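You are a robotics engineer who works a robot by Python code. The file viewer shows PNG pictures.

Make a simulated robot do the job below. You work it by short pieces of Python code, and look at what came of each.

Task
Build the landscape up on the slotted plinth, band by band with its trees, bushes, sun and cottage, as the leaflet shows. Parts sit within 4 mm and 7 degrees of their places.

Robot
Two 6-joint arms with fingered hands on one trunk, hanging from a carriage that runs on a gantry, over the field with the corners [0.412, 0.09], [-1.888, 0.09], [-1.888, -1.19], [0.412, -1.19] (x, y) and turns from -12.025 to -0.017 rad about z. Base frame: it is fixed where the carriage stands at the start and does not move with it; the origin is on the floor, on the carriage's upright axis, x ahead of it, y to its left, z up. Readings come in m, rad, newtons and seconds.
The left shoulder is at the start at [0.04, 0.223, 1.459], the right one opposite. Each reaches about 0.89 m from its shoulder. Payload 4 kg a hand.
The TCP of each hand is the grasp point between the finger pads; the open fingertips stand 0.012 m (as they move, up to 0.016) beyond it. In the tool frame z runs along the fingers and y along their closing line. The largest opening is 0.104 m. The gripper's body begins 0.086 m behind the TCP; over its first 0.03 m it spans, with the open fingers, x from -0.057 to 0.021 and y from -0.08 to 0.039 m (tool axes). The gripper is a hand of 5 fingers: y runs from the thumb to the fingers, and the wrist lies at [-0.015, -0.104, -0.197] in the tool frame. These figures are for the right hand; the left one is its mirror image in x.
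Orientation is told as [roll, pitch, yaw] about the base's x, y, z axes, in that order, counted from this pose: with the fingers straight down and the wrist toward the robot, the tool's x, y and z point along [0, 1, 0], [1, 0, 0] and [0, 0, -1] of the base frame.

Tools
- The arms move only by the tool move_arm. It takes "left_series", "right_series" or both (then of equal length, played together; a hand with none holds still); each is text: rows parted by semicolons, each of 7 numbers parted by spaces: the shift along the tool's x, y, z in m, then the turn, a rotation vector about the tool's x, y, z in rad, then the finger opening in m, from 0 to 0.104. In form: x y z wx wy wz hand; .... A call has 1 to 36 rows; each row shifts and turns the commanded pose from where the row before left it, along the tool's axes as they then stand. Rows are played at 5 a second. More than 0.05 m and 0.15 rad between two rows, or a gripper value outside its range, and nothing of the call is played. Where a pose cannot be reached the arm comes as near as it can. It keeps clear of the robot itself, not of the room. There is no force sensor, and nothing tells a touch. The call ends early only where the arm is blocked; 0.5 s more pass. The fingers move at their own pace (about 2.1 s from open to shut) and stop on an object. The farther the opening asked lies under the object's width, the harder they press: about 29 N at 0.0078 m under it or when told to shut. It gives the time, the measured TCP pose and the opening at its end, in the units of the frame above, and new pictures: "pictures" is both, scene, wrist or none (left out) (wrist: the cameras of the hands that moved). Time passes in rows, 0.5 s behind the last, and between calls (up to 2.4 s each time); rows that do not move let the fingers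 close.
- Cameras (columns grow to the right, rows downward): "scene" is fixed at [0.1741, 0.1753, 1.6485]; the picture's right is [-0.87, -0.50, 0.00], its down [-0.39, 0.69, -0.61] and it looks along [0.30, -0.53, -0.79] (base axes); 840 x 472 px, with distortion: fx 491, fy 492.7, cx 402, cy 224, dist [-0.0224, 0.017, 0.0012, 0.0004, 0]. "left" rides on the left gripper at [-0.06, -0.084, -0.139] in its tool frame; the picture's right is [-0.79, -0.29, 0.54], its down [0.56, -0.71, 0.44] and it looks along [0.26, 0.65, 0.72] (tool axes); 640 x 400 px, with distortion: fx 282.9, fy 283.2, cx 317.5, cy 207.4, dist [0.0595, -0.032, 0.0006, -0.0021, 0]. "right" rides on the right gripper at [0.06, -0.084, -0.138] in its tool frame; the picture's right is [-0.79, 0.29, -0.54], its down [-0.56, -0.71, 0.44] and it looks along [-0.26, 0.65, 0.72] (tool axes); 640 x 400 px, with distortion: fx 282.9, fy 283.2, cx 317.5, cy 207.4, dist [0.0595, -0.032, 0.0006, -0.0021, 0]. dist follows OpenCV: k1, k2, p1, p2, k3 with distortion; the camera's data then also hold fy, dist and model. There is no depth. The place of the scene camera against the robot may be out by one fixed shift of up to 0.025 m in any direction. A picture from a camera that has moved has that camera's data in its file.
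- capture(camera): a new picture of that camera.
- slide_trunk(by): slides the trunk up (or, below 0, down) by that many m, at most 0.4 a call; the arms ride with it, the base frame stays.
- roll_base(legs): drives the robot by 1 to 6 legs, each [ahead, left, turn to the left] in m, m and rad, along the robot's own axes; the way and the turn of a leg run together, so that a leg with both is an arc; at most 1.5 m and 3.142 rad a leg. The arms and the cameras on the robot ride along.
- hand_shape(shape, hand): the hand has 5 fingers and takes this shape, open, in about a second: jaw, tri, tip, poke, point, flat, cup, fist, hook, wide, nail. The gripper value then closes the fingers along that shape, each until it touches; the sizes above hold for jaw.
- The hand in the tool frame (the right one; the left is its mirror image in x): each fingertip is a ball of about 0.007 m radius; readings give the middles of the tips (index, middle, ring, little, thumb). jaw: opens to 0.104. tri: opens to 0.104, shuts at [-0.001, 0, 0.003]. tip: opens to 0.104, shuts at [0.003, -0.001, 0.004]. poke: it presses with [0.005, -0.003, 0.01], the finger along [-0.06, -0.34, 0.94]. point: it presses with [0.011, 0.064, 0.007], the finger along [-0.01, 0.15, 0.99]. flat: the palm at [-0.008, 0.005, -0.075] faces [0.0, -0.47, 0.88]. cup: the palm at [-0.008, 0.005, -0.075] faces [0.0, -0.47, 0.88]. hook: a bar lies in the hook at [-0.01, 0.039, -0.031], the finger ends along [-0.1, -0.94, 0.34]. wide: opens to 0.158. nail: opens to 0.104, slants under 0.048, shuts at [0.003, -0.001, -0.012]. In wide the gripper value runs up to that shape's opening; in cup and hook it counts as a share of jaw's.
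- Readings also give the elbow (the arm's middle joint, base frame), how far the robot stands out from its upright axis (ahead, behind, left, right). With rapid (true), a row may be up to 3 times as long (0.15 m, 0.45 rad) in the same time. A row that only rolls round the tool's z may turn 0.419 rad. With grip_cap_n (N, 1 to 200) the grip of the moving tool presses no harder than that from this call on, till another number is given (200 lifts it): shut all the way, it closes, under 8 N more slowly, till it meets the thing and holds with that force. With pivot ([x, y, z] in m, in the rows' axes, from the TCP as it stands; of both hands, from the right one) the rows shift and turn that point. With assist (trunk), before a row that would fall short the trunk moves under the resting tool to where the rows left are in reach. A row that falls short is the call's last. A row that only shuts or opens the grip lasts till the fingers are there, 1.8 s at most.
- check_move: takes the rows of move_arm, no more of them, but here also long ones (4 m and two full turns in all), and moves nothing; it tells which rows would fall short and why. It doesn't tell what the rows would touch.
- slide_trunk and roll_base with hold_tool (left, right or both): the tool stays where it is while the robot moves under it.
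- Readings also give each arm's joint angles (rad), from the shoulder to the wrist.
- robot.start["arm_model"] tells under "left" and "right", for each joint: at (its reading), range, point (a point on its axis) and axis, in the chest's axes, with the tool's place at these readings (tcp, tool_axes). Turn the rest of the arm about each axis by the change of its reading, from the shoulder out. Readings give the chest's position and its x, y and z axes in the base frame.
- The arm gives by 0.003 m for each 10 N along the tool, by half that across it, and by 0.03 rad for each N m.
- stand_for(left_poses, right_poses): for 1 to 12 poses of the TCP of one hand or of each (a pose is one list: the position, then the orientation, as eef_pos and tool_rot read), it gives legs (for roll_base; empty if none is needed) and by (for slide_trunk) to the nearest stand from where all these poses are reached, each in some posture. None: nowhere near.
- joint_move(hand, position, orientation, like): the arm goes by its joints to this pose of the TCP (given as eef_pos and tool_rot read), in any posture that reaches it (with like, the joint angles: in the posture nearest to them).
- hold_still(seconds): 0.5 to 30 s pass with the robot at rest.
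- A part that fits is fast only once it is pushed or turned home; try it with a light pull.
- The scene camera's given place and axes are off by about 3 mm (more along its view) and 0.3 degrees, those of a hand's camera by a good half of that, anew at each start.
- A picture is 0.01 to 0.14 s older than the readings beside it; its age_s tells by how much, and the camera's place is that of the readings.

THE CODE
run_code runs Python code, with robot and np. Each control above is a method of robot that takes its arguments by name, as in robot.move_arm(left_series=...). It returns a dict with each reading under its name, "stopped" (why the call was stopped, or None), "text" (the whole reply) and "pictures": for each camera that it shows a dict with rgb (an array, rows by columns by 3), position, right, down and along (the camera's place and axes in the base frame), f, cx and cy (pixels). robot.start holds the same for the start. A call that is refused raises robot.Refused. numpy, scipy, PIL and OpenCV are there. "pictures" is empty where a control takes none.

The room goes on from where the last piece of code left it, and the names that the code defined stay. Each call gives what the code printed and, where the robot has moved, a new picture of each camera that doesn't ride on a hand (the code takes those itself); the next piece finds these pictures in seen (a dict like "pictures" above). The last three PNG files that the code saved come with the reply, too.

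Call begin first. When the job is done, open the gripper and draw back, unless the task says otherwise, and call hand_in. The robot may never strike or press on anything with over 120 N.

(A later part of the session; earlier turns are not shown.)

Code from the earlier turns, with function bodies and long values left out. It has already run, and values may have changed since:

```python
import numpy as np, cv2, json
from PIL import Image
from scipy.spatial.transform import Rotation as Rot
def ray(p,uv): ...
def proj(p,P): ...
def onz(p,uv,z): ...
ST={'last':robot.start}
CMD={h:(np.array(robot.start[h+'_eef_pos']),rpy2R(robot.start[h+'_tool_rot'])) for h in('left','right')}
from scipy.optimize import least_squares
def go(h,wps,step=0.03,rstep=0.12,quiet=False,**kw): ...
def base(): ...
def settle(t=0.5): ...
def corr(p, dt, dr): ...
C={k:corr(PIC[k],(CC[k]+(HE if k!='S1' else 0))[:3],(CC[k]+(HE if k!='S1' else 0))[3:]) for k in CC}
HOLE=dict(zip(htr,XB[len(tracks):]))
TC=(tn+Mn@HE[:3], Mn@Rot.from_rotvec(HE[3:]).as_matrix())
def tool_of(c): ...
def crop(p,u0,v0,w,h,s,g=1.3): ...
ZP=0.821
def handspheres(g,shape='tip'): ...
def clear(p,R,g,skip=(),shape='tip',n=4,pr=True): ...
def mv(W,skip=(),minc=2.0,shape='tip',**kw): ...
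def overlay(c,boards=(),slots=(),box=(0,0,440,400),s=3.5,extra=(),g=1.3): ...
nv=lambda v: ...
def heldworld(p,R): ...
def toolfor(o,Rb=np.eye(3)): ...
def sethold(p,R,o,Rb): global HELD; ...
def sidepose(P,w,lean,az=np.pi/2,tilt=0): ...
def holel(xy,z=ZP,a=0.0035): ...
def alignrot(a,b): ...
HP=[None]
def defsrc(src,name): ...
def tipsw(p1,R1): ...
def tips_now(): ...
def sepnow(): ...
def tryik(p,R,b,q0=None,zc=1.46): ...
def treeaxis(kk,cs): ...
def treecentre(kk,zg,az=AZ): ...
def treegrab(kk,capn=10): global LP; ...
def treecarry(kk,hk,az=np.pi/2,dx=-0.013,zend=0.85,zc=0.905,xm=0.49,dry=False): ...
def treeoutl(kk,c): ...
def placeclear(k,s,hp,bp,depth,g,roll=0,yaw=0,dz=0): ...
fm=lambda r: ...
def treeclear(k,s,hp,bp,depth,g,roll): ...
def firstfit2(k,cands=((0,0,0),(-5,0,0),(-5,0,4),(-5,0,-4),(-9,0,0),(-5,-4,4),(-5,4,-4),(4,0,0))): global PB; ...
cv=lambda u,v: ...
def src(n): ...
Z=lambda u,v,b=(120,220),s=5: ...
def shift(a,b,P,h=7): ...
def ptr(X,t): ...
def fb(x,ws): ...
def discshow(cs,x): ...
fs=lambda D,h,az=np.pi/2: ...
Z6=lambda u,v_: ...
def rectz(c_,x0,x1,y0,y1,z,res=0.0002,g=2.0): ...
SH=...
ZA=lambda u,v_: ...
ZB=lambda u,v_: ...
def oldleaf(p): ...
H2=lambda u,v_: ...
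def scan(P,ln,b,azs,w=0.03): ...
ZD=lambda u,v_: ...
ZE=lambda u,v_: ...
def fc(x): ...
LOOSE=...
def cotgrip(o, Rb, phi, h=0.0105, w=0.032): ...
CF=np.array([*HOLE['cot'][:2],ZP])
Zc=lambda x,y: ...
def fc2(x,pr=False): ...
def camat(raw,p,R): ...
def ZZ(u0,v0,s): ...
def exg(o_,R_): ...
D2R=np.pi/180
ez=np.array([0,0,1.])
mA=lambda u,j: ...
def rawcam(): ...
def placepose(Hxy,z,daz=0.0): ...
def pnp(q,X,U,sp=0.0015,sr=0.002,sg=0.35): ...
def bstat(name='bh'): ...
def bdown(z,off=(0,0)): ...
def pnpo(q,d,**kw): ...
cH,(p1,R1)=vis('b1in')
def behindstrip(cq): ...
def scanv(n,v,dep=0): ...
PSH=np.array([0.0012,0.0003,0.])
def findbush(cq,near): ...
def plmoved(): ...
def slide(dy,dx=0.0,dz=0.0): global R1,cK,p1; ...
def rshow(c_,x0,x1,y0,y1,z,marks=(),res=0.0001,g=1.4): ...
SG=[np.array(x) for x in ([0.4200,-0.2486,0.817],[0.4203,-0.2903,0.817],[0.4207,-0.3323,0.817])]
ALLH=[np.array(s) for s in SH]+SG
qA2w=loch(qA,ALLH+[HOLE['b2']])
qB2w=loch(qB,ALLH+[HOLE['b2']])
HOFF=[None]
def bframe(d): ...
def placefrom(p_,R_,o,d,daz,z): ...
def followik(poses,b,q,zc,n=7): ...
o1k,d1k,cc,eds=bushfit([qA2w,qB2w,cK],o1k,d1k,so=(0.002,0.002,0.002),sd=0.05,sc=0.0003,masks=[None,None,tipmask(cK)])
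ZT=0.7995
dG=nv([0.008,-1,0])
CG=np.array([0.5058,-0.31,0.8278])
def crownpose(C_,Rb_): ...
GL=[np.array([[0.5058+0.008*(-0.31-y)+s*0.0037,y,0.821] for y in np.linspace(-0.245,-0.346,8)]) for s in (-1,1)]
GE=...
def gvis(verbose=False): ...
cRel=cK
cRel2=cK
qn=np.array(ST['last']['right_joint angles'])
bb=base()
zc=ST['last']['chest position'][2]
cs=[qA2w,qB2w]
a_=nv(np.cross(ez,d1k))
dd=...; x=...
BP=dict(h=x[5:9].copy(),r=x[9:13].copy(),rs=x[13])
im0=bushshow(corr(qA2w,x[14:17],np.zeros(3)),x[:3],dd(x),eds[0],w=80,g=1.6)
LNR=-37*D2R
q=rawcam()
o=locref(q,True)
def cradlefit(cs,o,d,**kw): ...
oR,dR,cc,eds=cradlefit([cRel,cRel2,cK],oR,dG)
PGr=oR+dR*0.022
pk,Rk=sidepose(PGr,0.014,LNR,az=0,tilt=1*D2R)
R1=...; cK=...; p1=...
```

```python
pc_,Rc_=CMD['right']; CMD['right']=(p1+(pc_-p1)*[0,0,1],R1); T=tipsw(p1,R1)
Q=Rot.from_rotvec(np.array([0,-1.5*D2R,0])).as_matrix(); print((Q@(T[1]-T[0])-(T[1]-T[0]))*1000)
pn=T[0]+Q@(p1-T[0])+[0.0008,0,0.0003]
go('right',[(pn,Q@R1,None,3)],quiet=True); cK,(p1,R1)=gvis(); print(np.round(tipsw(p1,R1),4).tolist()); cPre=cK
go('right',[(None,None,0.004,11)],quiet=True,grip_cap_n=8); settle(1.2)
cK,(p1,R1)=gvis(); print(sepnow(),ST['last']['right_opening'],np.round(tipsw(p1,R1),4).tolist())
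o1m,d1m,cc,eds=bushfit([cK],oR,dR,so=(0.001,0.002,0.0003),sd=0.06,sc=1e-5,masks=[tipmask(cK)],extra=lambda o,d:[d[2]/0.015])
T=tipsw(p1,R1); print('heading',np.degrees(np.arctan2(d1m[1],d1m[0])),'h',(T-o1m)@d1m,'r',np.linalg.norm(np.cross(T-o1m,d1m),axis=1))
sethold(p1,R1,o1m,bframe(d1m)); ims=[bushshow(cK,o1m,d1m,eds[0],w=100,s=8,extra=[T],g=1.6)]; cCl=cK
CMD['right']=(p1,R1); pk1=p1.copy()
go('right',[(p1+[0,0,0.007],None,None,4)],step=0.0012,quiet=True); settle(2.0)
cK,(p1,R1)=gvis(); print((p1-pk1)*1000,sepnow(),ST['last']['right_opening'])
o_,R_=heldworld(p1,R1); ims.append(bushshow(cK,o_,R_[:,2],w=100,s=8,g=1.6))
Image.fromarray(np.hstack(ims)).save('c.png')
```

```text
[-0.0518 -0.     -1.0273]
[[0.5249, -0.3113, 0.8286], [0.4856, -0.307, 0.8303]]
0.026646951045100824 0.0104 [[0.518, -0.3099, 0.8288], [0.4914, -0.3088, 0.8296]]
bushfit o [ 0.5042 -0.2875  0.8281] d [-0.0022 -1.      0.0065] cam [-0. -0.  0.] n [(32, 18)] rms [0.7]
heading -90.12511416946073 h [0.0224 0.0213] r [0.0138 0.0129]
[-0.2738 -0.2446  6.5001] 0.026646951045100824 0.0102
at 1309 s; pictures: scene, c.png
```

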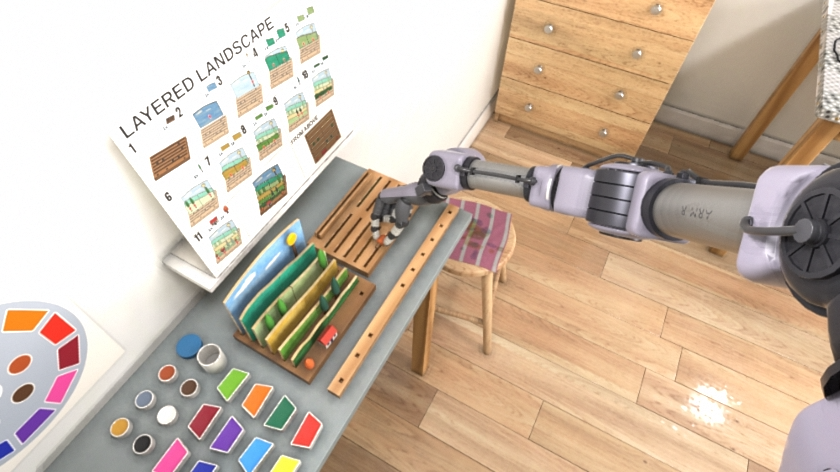

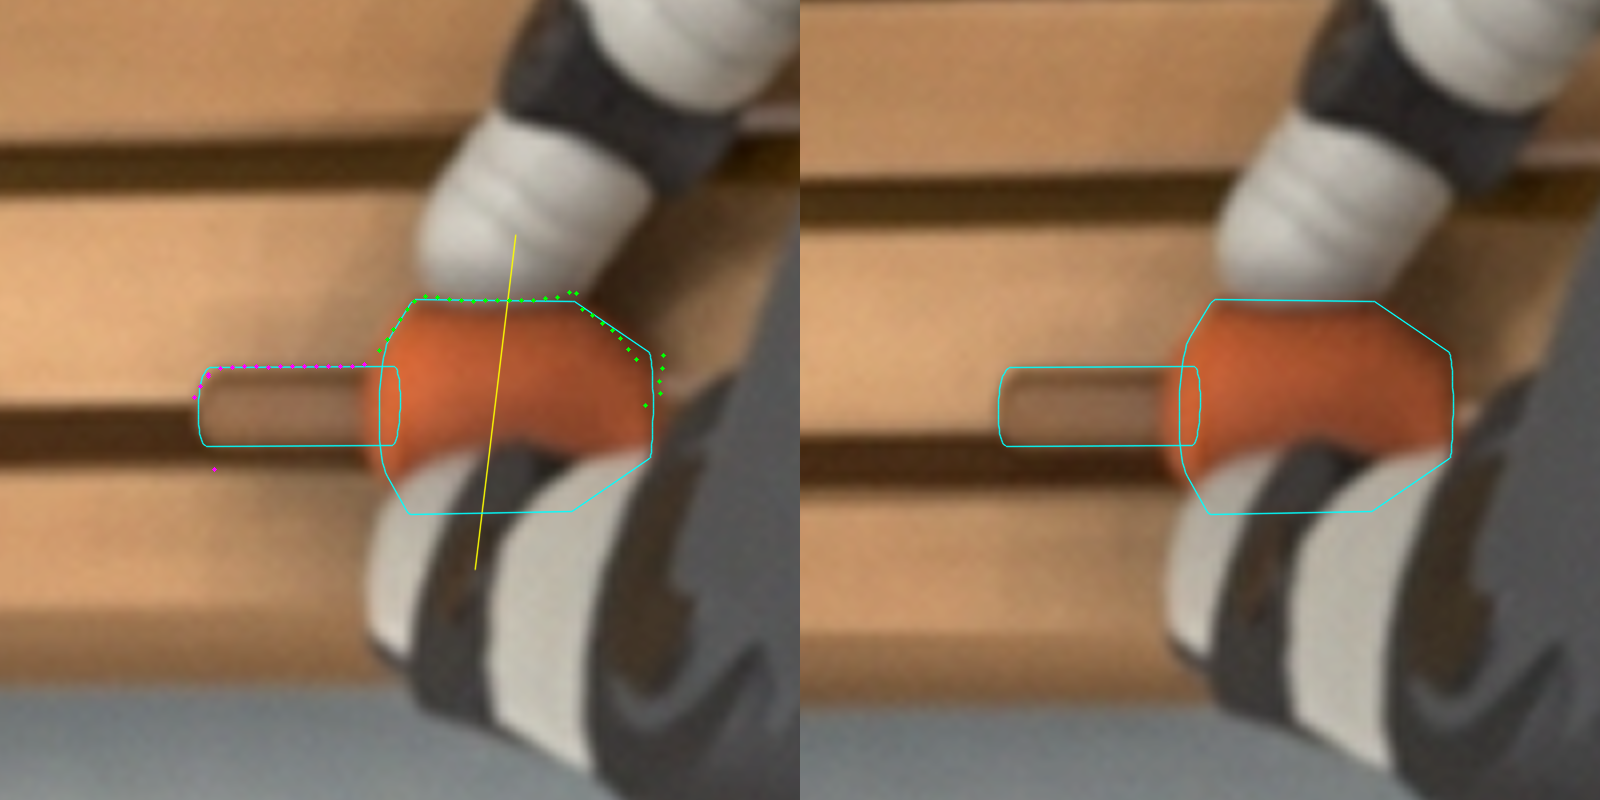

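```python
LOOSE['bush1']=None; HP[0]=(np.array([[0,0,0.003],[0,0,0.009],[0,0,0.021],[0,0,0.026]]),np.array([0.003,0.003,0.008,0.008]))
CMD['right']=(p1,R1); o_,R_=heldworld(p1,R1); Hc=HOLE['b2']
ph2,Rh2=placefrom(p1,R1,o_,R_[:,2],-5,ZP+0.013)
W=[(p1+[-0.004,0,0.018],R1,None),sidepose((0.475,-0.29,0.862),0.014,-15*D2R,az=25*D2R)+(None,),sidepose((0.465,-0.27,0.865),0.014,12*D2R,az=60*D2R)+(None,),(ph2+[-0.012,-0.045,0.008],Rh2,None),(ph2+[-0.004,0,0.004],Rh2,None),(ph2,Rh2,None,3)]
qn=np.array(ST['last']['right_joint angles']); print(followik([(p1,R1)]+[w[:2] for w in W],bb,qn,zc,n=5))
mv(W,minc=4,step=0.005,rstep=0.06)
HOFF[0]=None; cK,(p1,R1)=hvis(True); CMD['right']=(p1,R1); print(sepnow(),tips_now()[[0,4]],ST['last']['right_joint angles'])
o_,R_=heldworld(p1,R1); o2,d2,ed=bushlat(cK,o_,R_[:,2]); print((o2-[*Hc[:2],ZP])*1000,np.degrees(d2[:2]))
Image.fromarray(bushshow(cK,o2,d2,ed,w=100,s=9,g=2,extra=holel(Hc,a=0.0042))).save('c.png')
Image.fromarray(overlay(cK,box=(150,60,280,340),s=3,g=1.4,extra=[l for m in ALLH+[Hc] for l in holel(m,z=m[2],a=0.0042)])).save('b.png')
```

```text
(array([-0.25,  0.68,  0.  ,  1.53,  1.98, -0.28, -2.31]), 0.3, np.float64(0.7700000000000002), np.float64(0.22))
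path clearance (10.3, 'rack', 'held')
right t=1320.8 pos [ 0.477  -0.1928  0.861 ] rpy [-0.896 -0.243  1.327] open 0.0097 err [ 1.2 -2.2  0.2] [-0.005 -0.006  0.005] stopped None
loch: too few 1
0.024664954895559813 [[ 0.0059  0.0113  0.0044]
 [ 0.0003 -0.0127  0.0034]] [-0.257, 0.686, 0.0, 1.524, 2.025, -0.271, -2.354]
bushlat [0.3 0.4] -0.1 n 22 31
[ 0.6586 -1.5725 13.2113] [-0.3362  0.3017]
at 1321 s; pictures: scene, c.png, b.png
```

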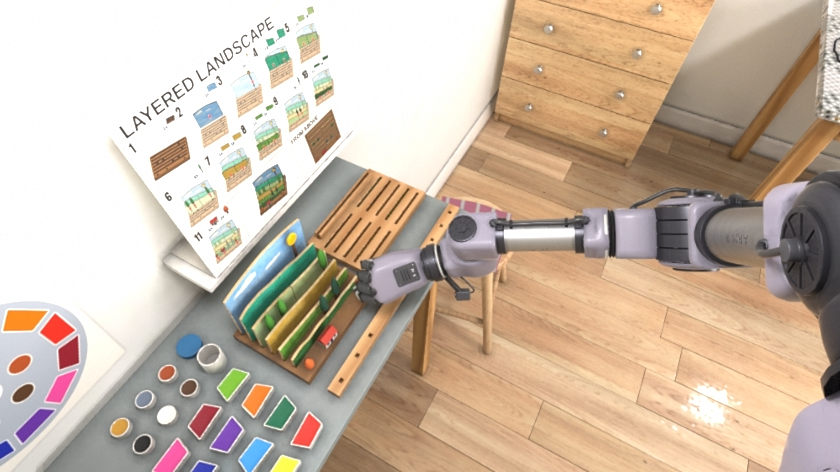

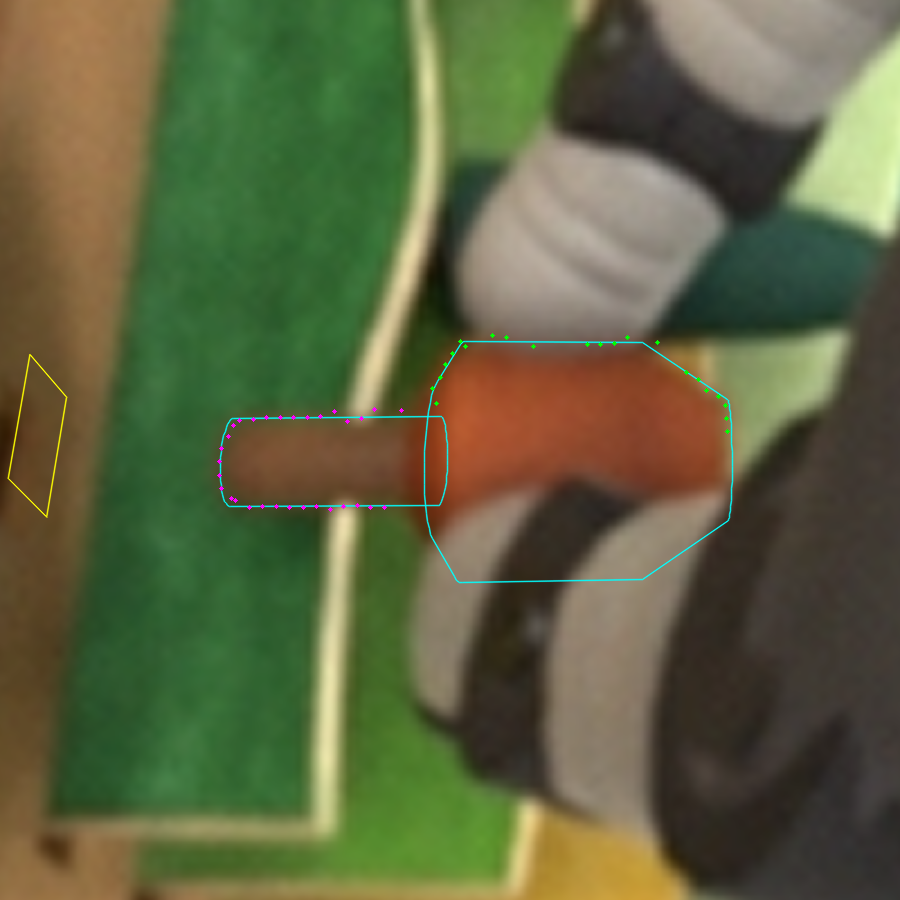

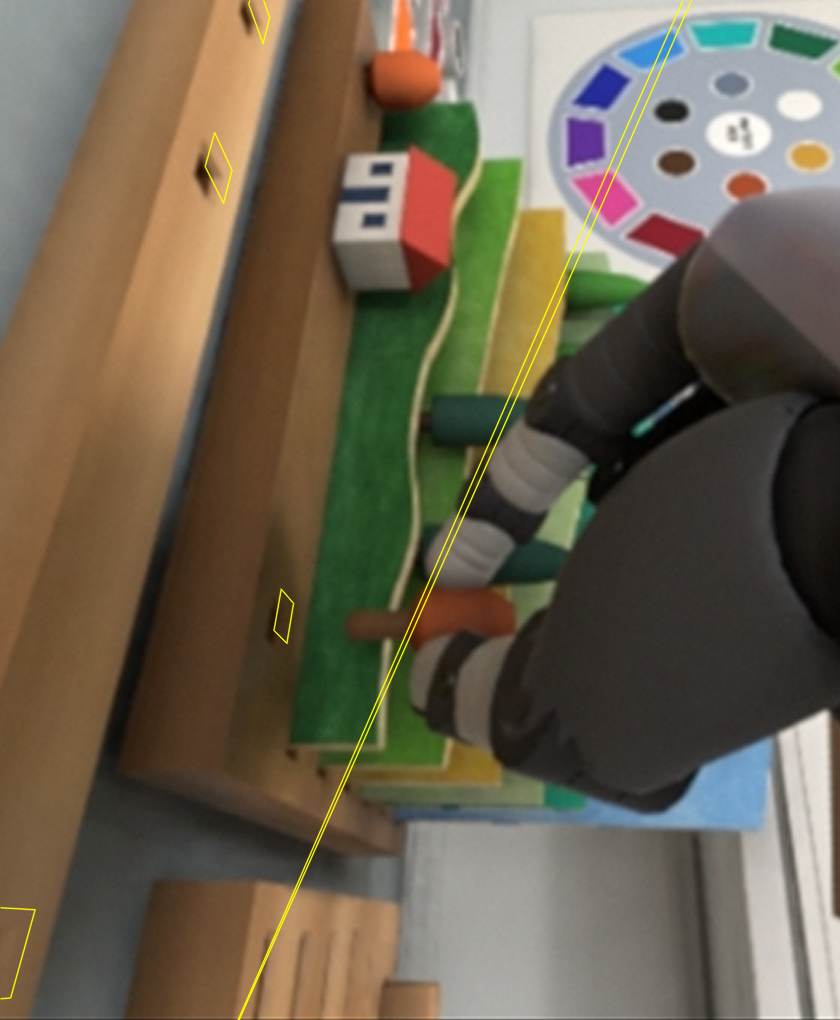

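```python
qH=cK; q_=corr(qH,np.array([0.0016,-0.0006,0]),np.zeros(3))
for P_ in ALLH+[Hc]: 
    s=holepos(q_,P_); print(None if s is None else (np.round((s[0]-P_)*1000,1),round(float(s[1]),2)))
qH2=loch(q_,ALLH+[Hc])
ims=[]
for s in [SH[1],SH[2],Hc,SG[0]]:
    u=proj(qH2,s)[0]; ims.append(overlay(qH2,box=(int(u[0])-18,int(u[1])-22,36,44),s=12,extra=holel(s,z=s[2],a=0.0043),g=1.8))
Image.fromarray(np.hstack(ims)).save('c.png')
PL_=[np.array([[0.4635,-0.0025,ZP],[0.4635,-0.08,ZP],[0.4635,-0.15,ZP],[0.4635,-0.2225,ZP],[0.55,-0.2225,ZP],[0.632,-0.2225,ZP]])+PSH,np.array([[0.4635,-0.2225,ZP],[0.4635,-0.2225,ZT]])+PSH,np.array([[0.55,-0.2362,ZP],[0.4912,-0.2365,ZP],[0.4912,-0.2365,ZT]]),np.array([[0.4912,-0.2365,ZP],[0.4914,-0.27,ZP]])]
Image.fromarray(overlay(qH2,box=(150,60,200,340),s=4,g=1.4,extra=PL_+cotlines(CF+PSH+[0.0003,0,0.001],np.eye(3))[:7])).save('b.png')
```

```text
(array([ 0.2, -0.3,  0. ]), 0.93)
(array([ 0.2, -0.5,  0. ]), 0.91)
(array([-0. , -0.5,  0. ]), 0.89)
None
None
None
(array([ 0.9, -0.2,  0. ]), 0.95)
loch 4 res [-0.1  0.   0.  -0.2  0.2  0.2 -0.2 -0. ] tool shift [-0.   0.5 -0.2]
at 1321 s; pictures: c.png, b.png
```

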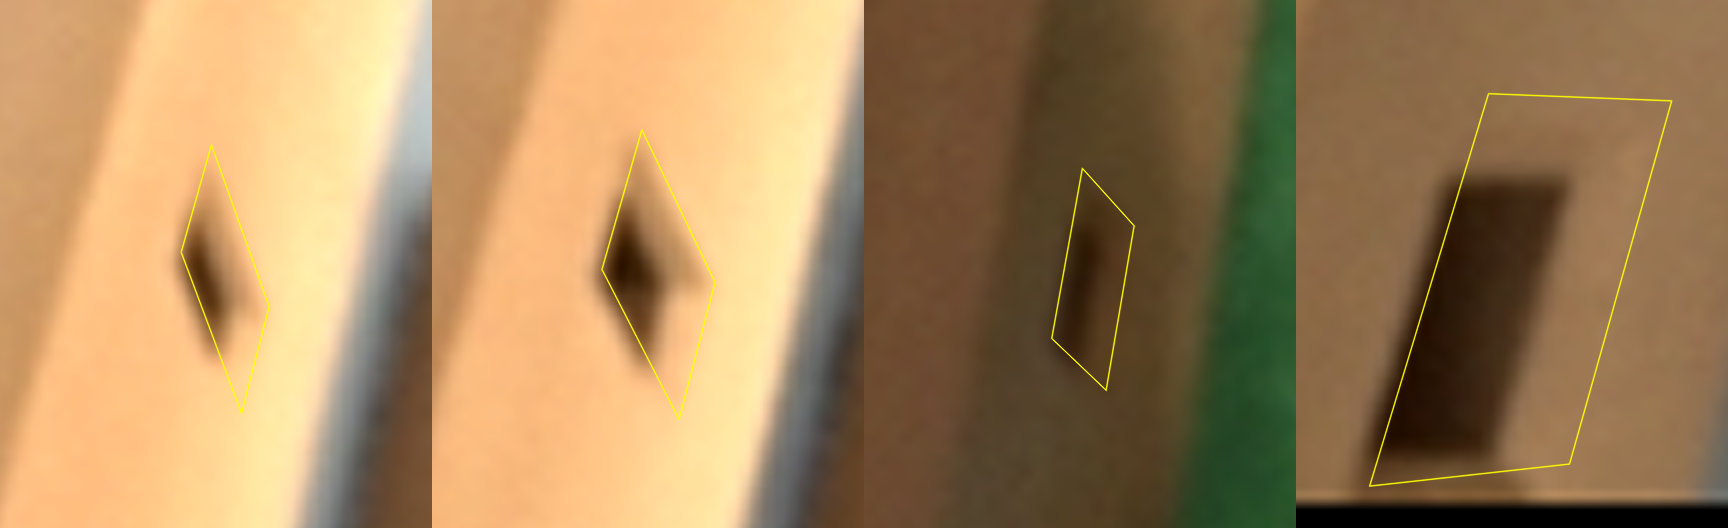

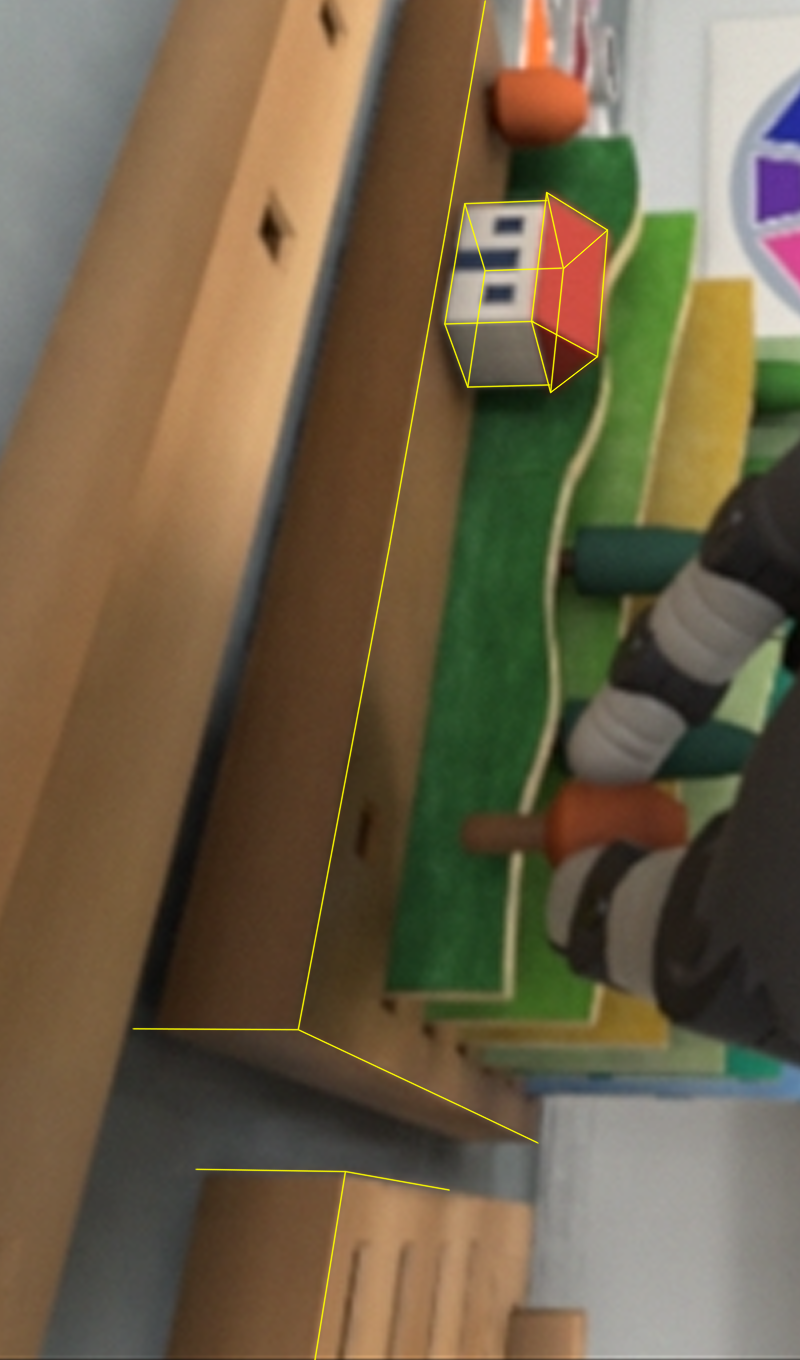

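```python
SG[0][1]=-0.2489; SG[1][1]=-0.2907; SG[2][1]=-0.3328; ALLH=[np.array(s) for s in SH]+SG
X=[SH[1],SH[2],Hc,np.array([0.4200,-0.2486,0.817])]; U=proj(qH2,np.array(X))+np.array([(0.1,0),(0,0.2),(0.2,0),(-1.0,2.2)]); X[3]=SG[0]
qH3=pnp(qH2,X,U,sg=[0.35,0.35,0.35,0.8]); p1,R1=tool_of(qH3)
o_,R_=heldworld(p1,R1); v_=nv(o_+ez*0.015-qH3['position']); o2,d2,ed=bushlat(qH3,o_+v_*0.0004,R_[:,2]); R2_=alignrot(R_[:,2],d2)@R_; sethold(p1,R1,o2,R2_); CMD['right']=(p1,R1)
T=tipsw(p1,R1); e=T.mean(0)-o2; print('foot',(o2-[*Hc[:2],ZP])*1000,'lean',np.degrees(d2[:2]),'pinch-axis',np.round((e-d2*(e@d2))*1000,1),e@d2,v_)
# image-space marks for small moves
Zm=ZZ(150,60,4)
def onx(c_,uv,x): O_,v=ray(c_,uv); return O_+v*(x-O_[0])/v[0]
def ony(c_,uv,y): O_,v=ray(c_,uv); return O_+v*(y-O_[1])/v[1]
MK=[np.array(SH[2]),onx(qH3,Zm(498,293),0.4694),onx(qH3,Zm(510,225),0.4694),CF+PSH+[0.009,-0.016,0.001],onx(qH3,Zm(390,995),0.498),onx(qH3,Zm(508,992),0.498),onx(qH3,Zm(590,1020),0.521),onx(qH3,Zm(668,1040),0.545),np.array([0.4912,-0.2365,ZP]),ony(qH3,Zm(207,1175),-0.2365),onz(qH3,Zm(358,1250),ZP),onx(qH3,Zm(578,560),0.510),np.array(SH[1])]
print(np.round(MK,4))
defsrc('''def vpatch(c_,X,A,B,n):
    g=np.arange(-n,n+1); a,b=np.meshgrid(g,g); U=proj(c_,X+a.reshape(-1,1)*A+b.reshape(-1,1)*B).reshape(2*n+1,2*n+1,2).astype('f4')
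    return np.log(cv2.remap(c_['rgb'],U[...,0],U[...,1],cv2.INTER_CUBIC,borderMode=cv2.BORDER_REPLICATE).astype('f4')+6)''','vpatch')
defsrc('''def setmk(c_,pts):
    MKS.clear()
    for X in pts:
        s=((X-c_['position'])@c_['along'])/c_['f']*0.5; A,B=c_['right']*s,c_['down']*s; MKS.append((X,A,B,vpatch(c_,X,A,B,14)))''','setmk')
defsrc('''def locmk(q,verbose=False):
    X=[];U=[];sc_=[]
    for P,A,B,T in MKS:
        u=proj(q,P)[0]
        if not(12<u[0]<628 and 12<u[1]<388) or HM[int(u[1]),int(u[0])]: continue
        s=subpix(cv2.matchTemplate(vpatch(q,P,A,B,26),T,cv2.TM_CCOEFF_NORMED))
        if s and s[2]>0.9: X.append(P); U.append(proj(q,P+A*(s[0]-12)+B*(s[1]-12))[0]); sc_.append(round(float(s[2]),2))
    if len(X)<3: o=dict(q); o['ny']=0; return o
    X=np.array(X);U=np.array(U)
    s=least_squares(lambda x:np.r_[(proj(corr(q,x[:3],x[3:]),X)-U).ravel()/0.25,x[:3]/0.0015,x[3:]/0.002],np.zeros(6),x_scale=1e-3,loss='soft_l1',f_scale=1.5); o=corr(q,s.x[:3],s.x[3:]); o['ny']=len(X)
    if verbose: print('locmk',len(X),'rms',round(float(0.25*np.sqrt((s.fun[:-6]**2).mean())),2),'shift',np.round((tool_of(o)[0]-tool_of(q)[0])*1000,1))
    return o''','locmk')
MKS=[]; setmk(qH3,MK); MOFF=tool_of(qH3)[0]-tool_of(qH)[0]; print(MOFF)
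def mvis():
    q=rawcam(); q['position']=q['position']+MOFF*0.7; o=locmk(q,True); return o,tool_of(o)
Rpl=alignrot(d2,ez)@R2_
def bmove(z,off=(0,0),step=0.002):
    global cH,p1,R1,o_,R_
    CMD['right']=(p1,R1); tg,Rt=toolfor([Hc[0]+off[0],Hc[1]+off[1],ZP+z],Rpl)
    if np.linalg.norm(Rot.from_matrix(Rt@R1.T).as_rotvec())<0.015: tg,Rt=toolfor([Hc[0]+off[0],Hc[1]+off[1],ZP+z],heldworld(p1,R1)[1])
    go('right',[(tg,Rt,None,3)],step=step,quiet=True); cH,(p1,R1)=mvis(); o_,R_=heldworld(p1,R1)
    print('foot',np.round((o_-[*Hc[:2],ZP])*1000,1),'lean',np.round(np.degrees(R_[:2,2]),1),'thumb',tips_now()[4],'sep',round(sepnow(),4))
bmove(0.006,step=0.003); bmove(0.003)
o2,d2,ed=bushlat(cH,o_,R_[:,2])
Image.fromarray(bushshow(cH,o_,R_[:,2],w=90,s=10,g=2,extra=holel(Hc,a=0.0043))).save('c.png')
```

```text
pnp corr [-0.  -0.1  0.3 -0.1 -0.6 -0.1] res [-0.03 -0.02  0.03 -0.13 -0.14  0.27  0.41 -0.3 ] tool shift [ 0.2  0.2 -0.1] sd [0.3 0.3 0.3]
bushlat [0.3 0.4] -0.1 n 23 32
foot [ 0.9377 -0.1862 14.4432] lean [-0.2531  0.262 ] pinch-axis [-1.4  1.7 -0. ] 0.02155845425909658 [ 0.9354  0.3052 -0.1783]
[[ 0.4189 -0.1293  0.817 ]
 [ 0.4694 -0.0908  0.8313]
 [ 0.4694 -0.0729  0.8318]
 [ 0.4871 -0.0982  0.822 ]
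 [ 0.498  -0.2118  0.8212]
 [ 0.498  -0.2112  0.8398]
 [ 0.521  -0.2113  0.8495]
 [ 0.545  -0.2107  0.861 ]
 [ 0.4912 -0.2365  0.821 ]
 [ 0.5031 -0.2365  0.7959]
 [ 0.5022 -0.2456  0.821 ]
 [ 0.51   -0.125   0.8426]
 [ 0.4184 -0.0852  0.817 ]]
[-0.0001  0.0013  0.0013]
locmk 10 rms 0.31 shift [ 0.2  0.6 -0.7]
foot [ 0.1 -0.   5.4] lean [-0.2  0.3] thumb [ 0.0003 -0.0127  0.0034] sep 0.0237
locmk 9 rms 0.3 shift [0.6 0.5 0.3]
foot [-0.1 -0.1  3.4] lean [-0.2  0.3] thumb [ 0.0003 -0.0127  0.0034] sep 0.0237
bushlat [0.1 0.2] 0.2 n 21 31
at 1324 s; pictures: scene, c.png
```

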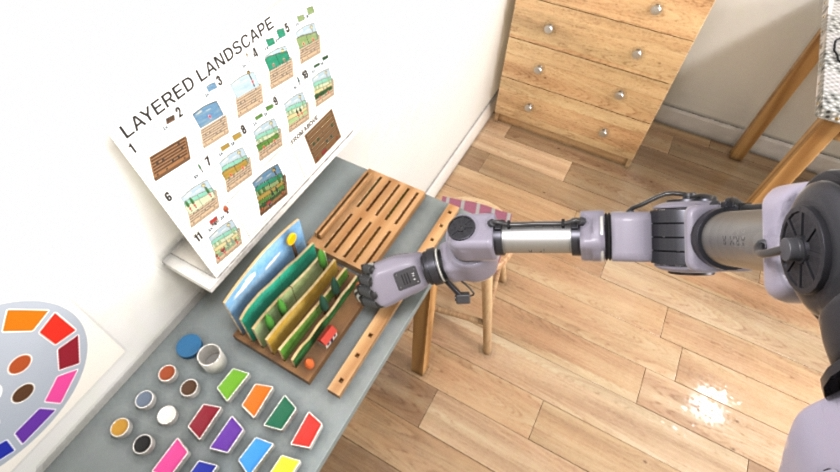

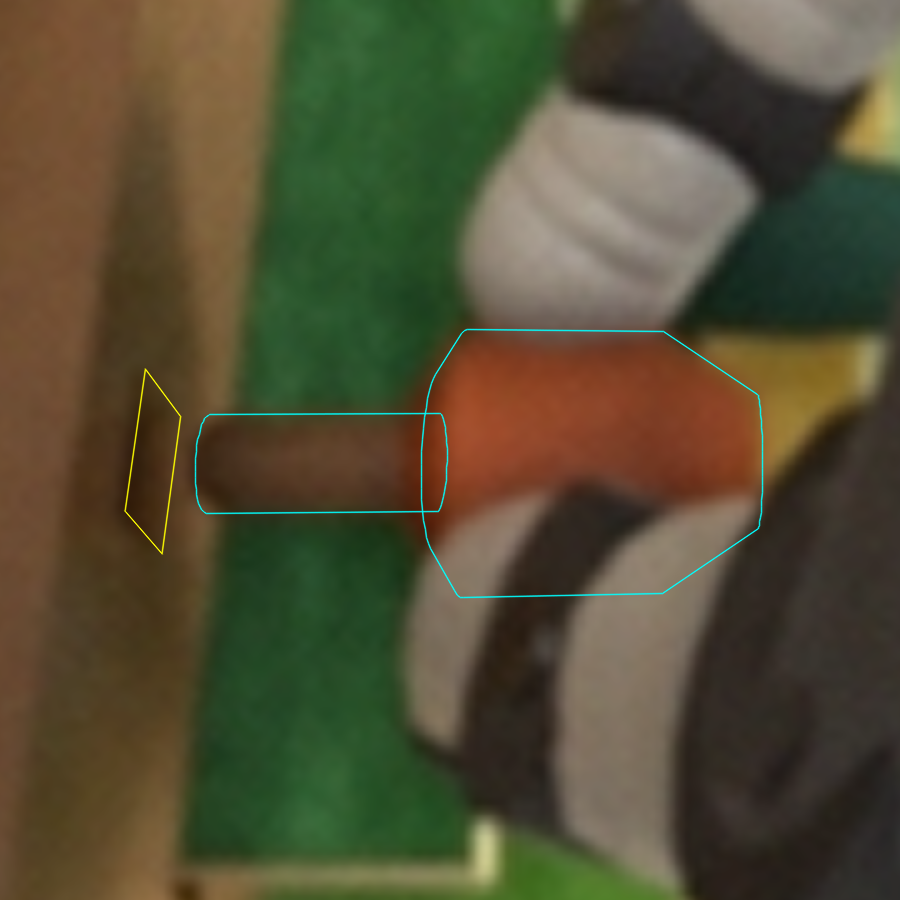

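```python
bx=(268,222,80,80)
ims=[crop(cq,*bx,11,g=g_) for cq,g_ in ((cCl,1.7),(cH,2.2))]
for im in ims:
    for t in range(0,880,110): cv2.line(im,(t,0),(t,880),(0,255,255),1); cv2.line(im,(0,t),(880,t),(0,255,255),1)
Image.fromarray(np.hstack(ims)).save('c.png'); print(tips_now()[[0,4]],ST['last']['right_opening'])
```

```text
[[ 0.0052  0.0105  0.0038]
 [ 0.0003 -0.0127  0.0034]] 0.0097
at 1324 s; pictures: c.png
```

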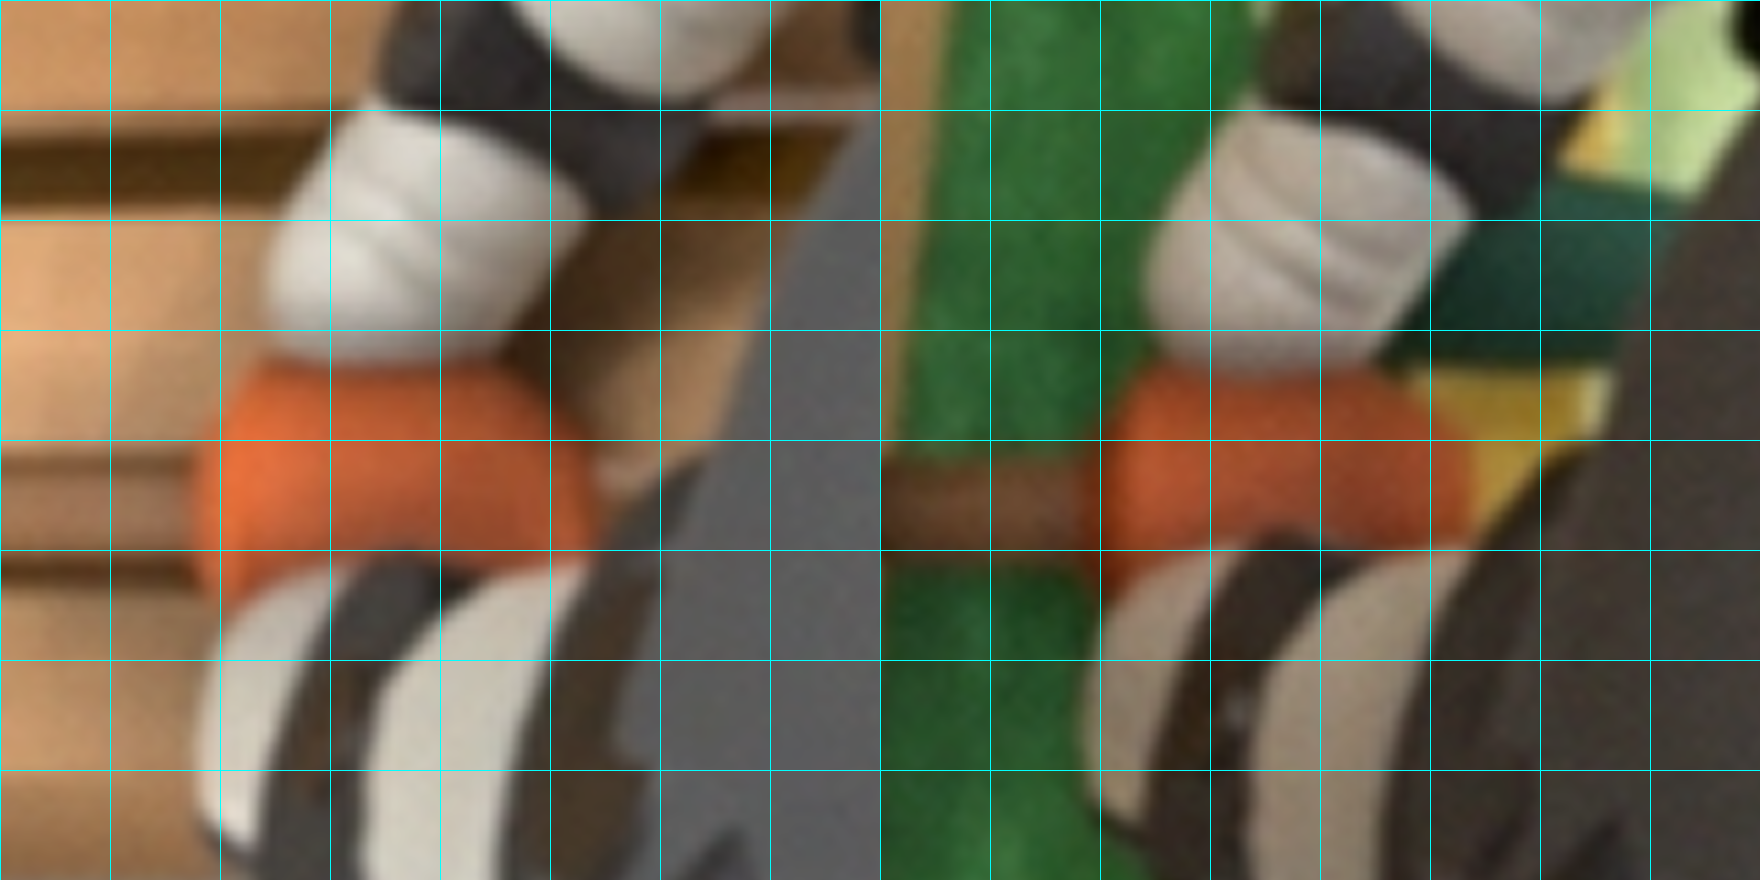

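```python
v_=nv(o2+ez*0.015-cH['position']); o3=o2+v_*0.0026; sethold(p1,R1,o3,R_); CMD['right']=(p1,R1)
ta,Ra=toolfor([Hc[0],Hc[1],ZP+0.0018],R_); tb,_=toolfor([Hc[0],Hc[1],ZP-0.0038],R_); print((ta-p1)*1000)
go('right',[(ta,Ra,None,2),(tb,Ra,None,1)],step=0.0016,quiet=True,grip_cap_n=4)
cH,(p1,R1)=mvis(); o_,R_=heldworld(p1,R1); print('foot',np.round((o_-[*Hc[:2],ZP])*1000,1),tips_now()[[0,4]],sepnow(),ST['last']['right_opening'])
ims=[crop(cH,*bx,11,g=2.2)]
for im in ims:
    for t in range(0,880,110): cv2.line(im,(t,0),(t,880),(0,255,255),1); cv2.line(im,(0,t),(880,t),(0,255,255),1)
Image.fromarray(np.hstack([bushshow(cH,o_,R_[:,2],w=88,s=10,g=2.5,extra=holel(Hc,a=0.0043))]+ims)).save('c.png')
```

```text
[-2.3362 -0.6638 -1.3159]
locmk 6 rms 0.59 shift [0.6 0.9 0.3]
foot [-0.2  0.6 -4. ] [[ 0.0061  0.008   0.0041]
 [-0.0004 -0.0101  0.0027]] 0.019282634674753343 0.0053
at 1326 s; pictures: scene, c.png
```

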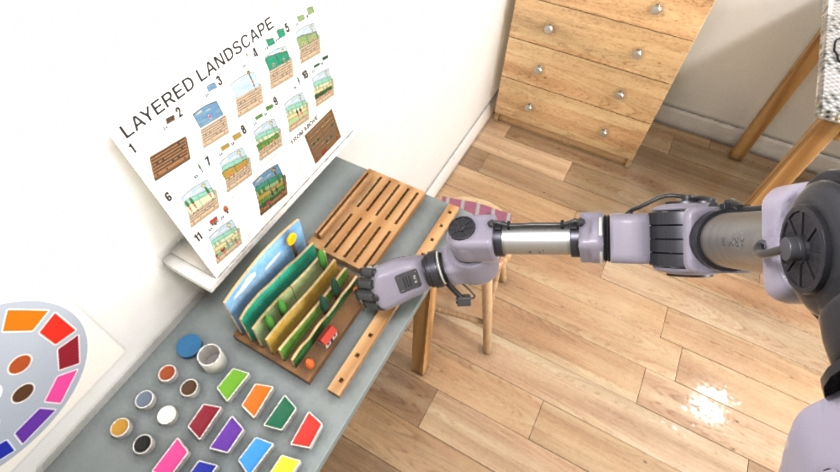

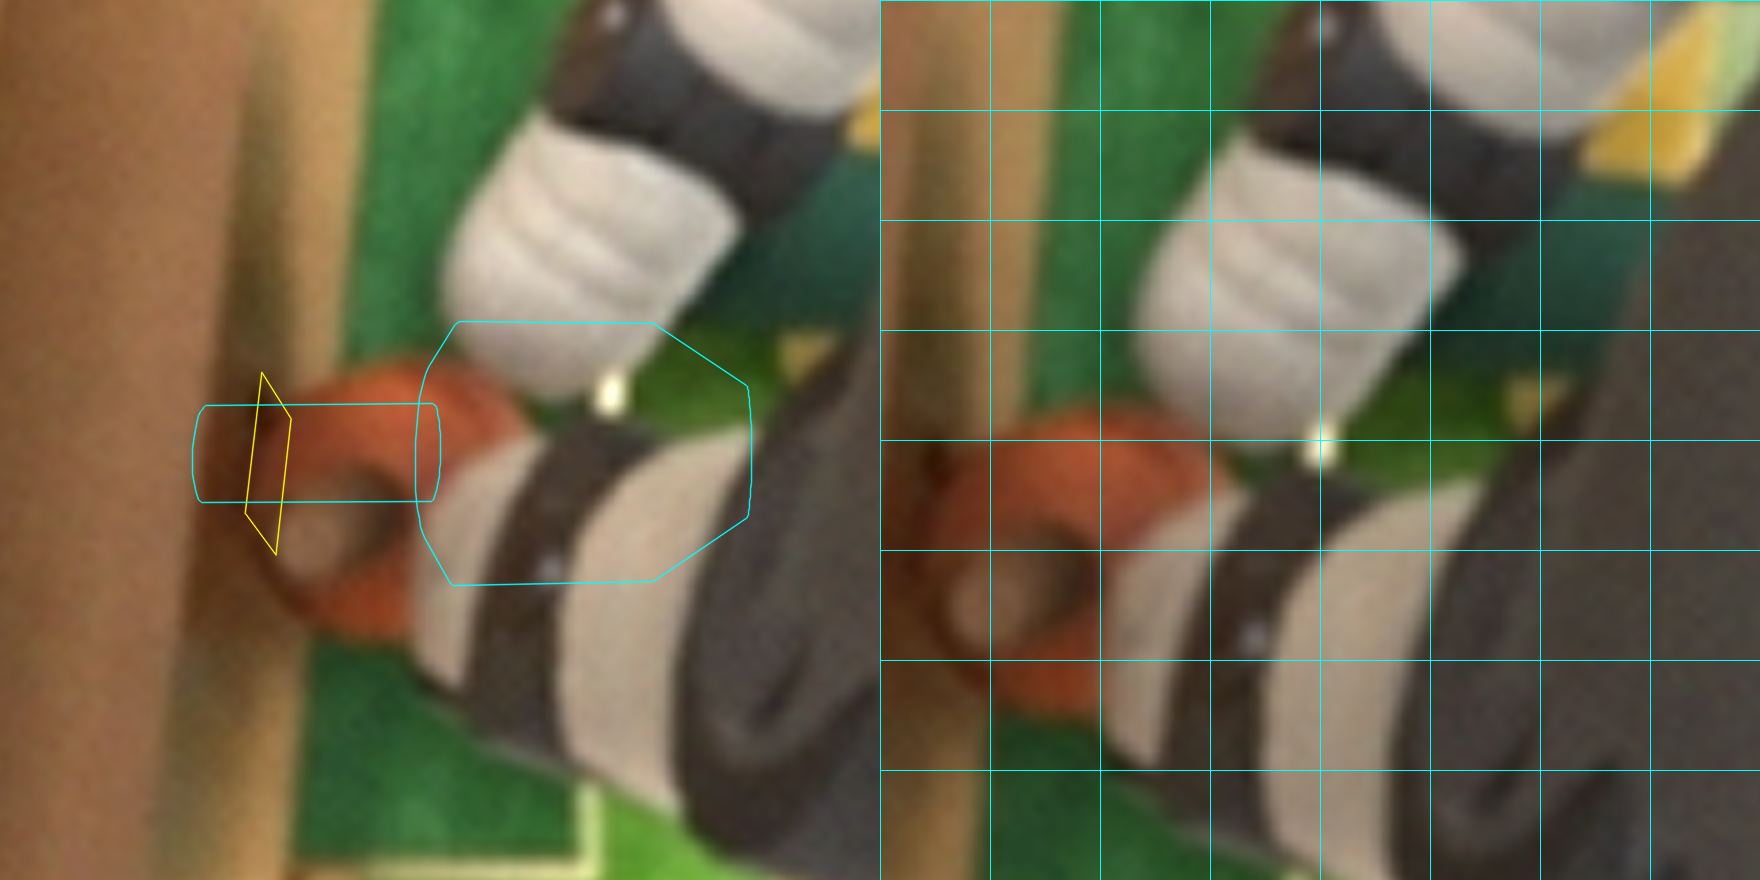

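```python
HP[0]=None; CMD['right']=(p1,R1)
go('right',[(p1+[-0.003,0,0.012],None,None,1),(p1+[-0.015,0,0.032],None,None,1)],step=0.004,quiet=True)
qL=locmk(rawcam(),True); C['fallen0']=qL
LOOSE['bush1']=(np.array([0.462,-0.197,0.8287]),np.array([1.,0,0]))
mv([sidepose((0.462,-0.20,0.885),0.014,20*D2R,az=80*D2R)+(0.022,3)],minc=5,step=0.012,rstep=0.08,quiet=True)
HOFF[0]=None; HX=[]; qB,(p1,R1)=hvis(True); CMD['right']=(p1,R1)
Image.fromarray(crop(qB,140,100,280,300,3.3)).save('b.png'); print(plmoved())
Image.fromarray(crop(qL,200,200,130,130,7,g=1.8)).save('c.png')
```

```text
locmk 12 rms 0.19 shift [0.1 1.8 0.6]
path clearance (33.1, 'bush1', 'thumb0')
loch 2 res [-0.  0.  0. -0.] tool shift [0.9 2.9 0.3]
[[ 0.1 -0.2]
 [ 0.3 -0.1]
 [ 0.   0. ]]
at 1332 s; pictures: scene, b.png, c.png
```

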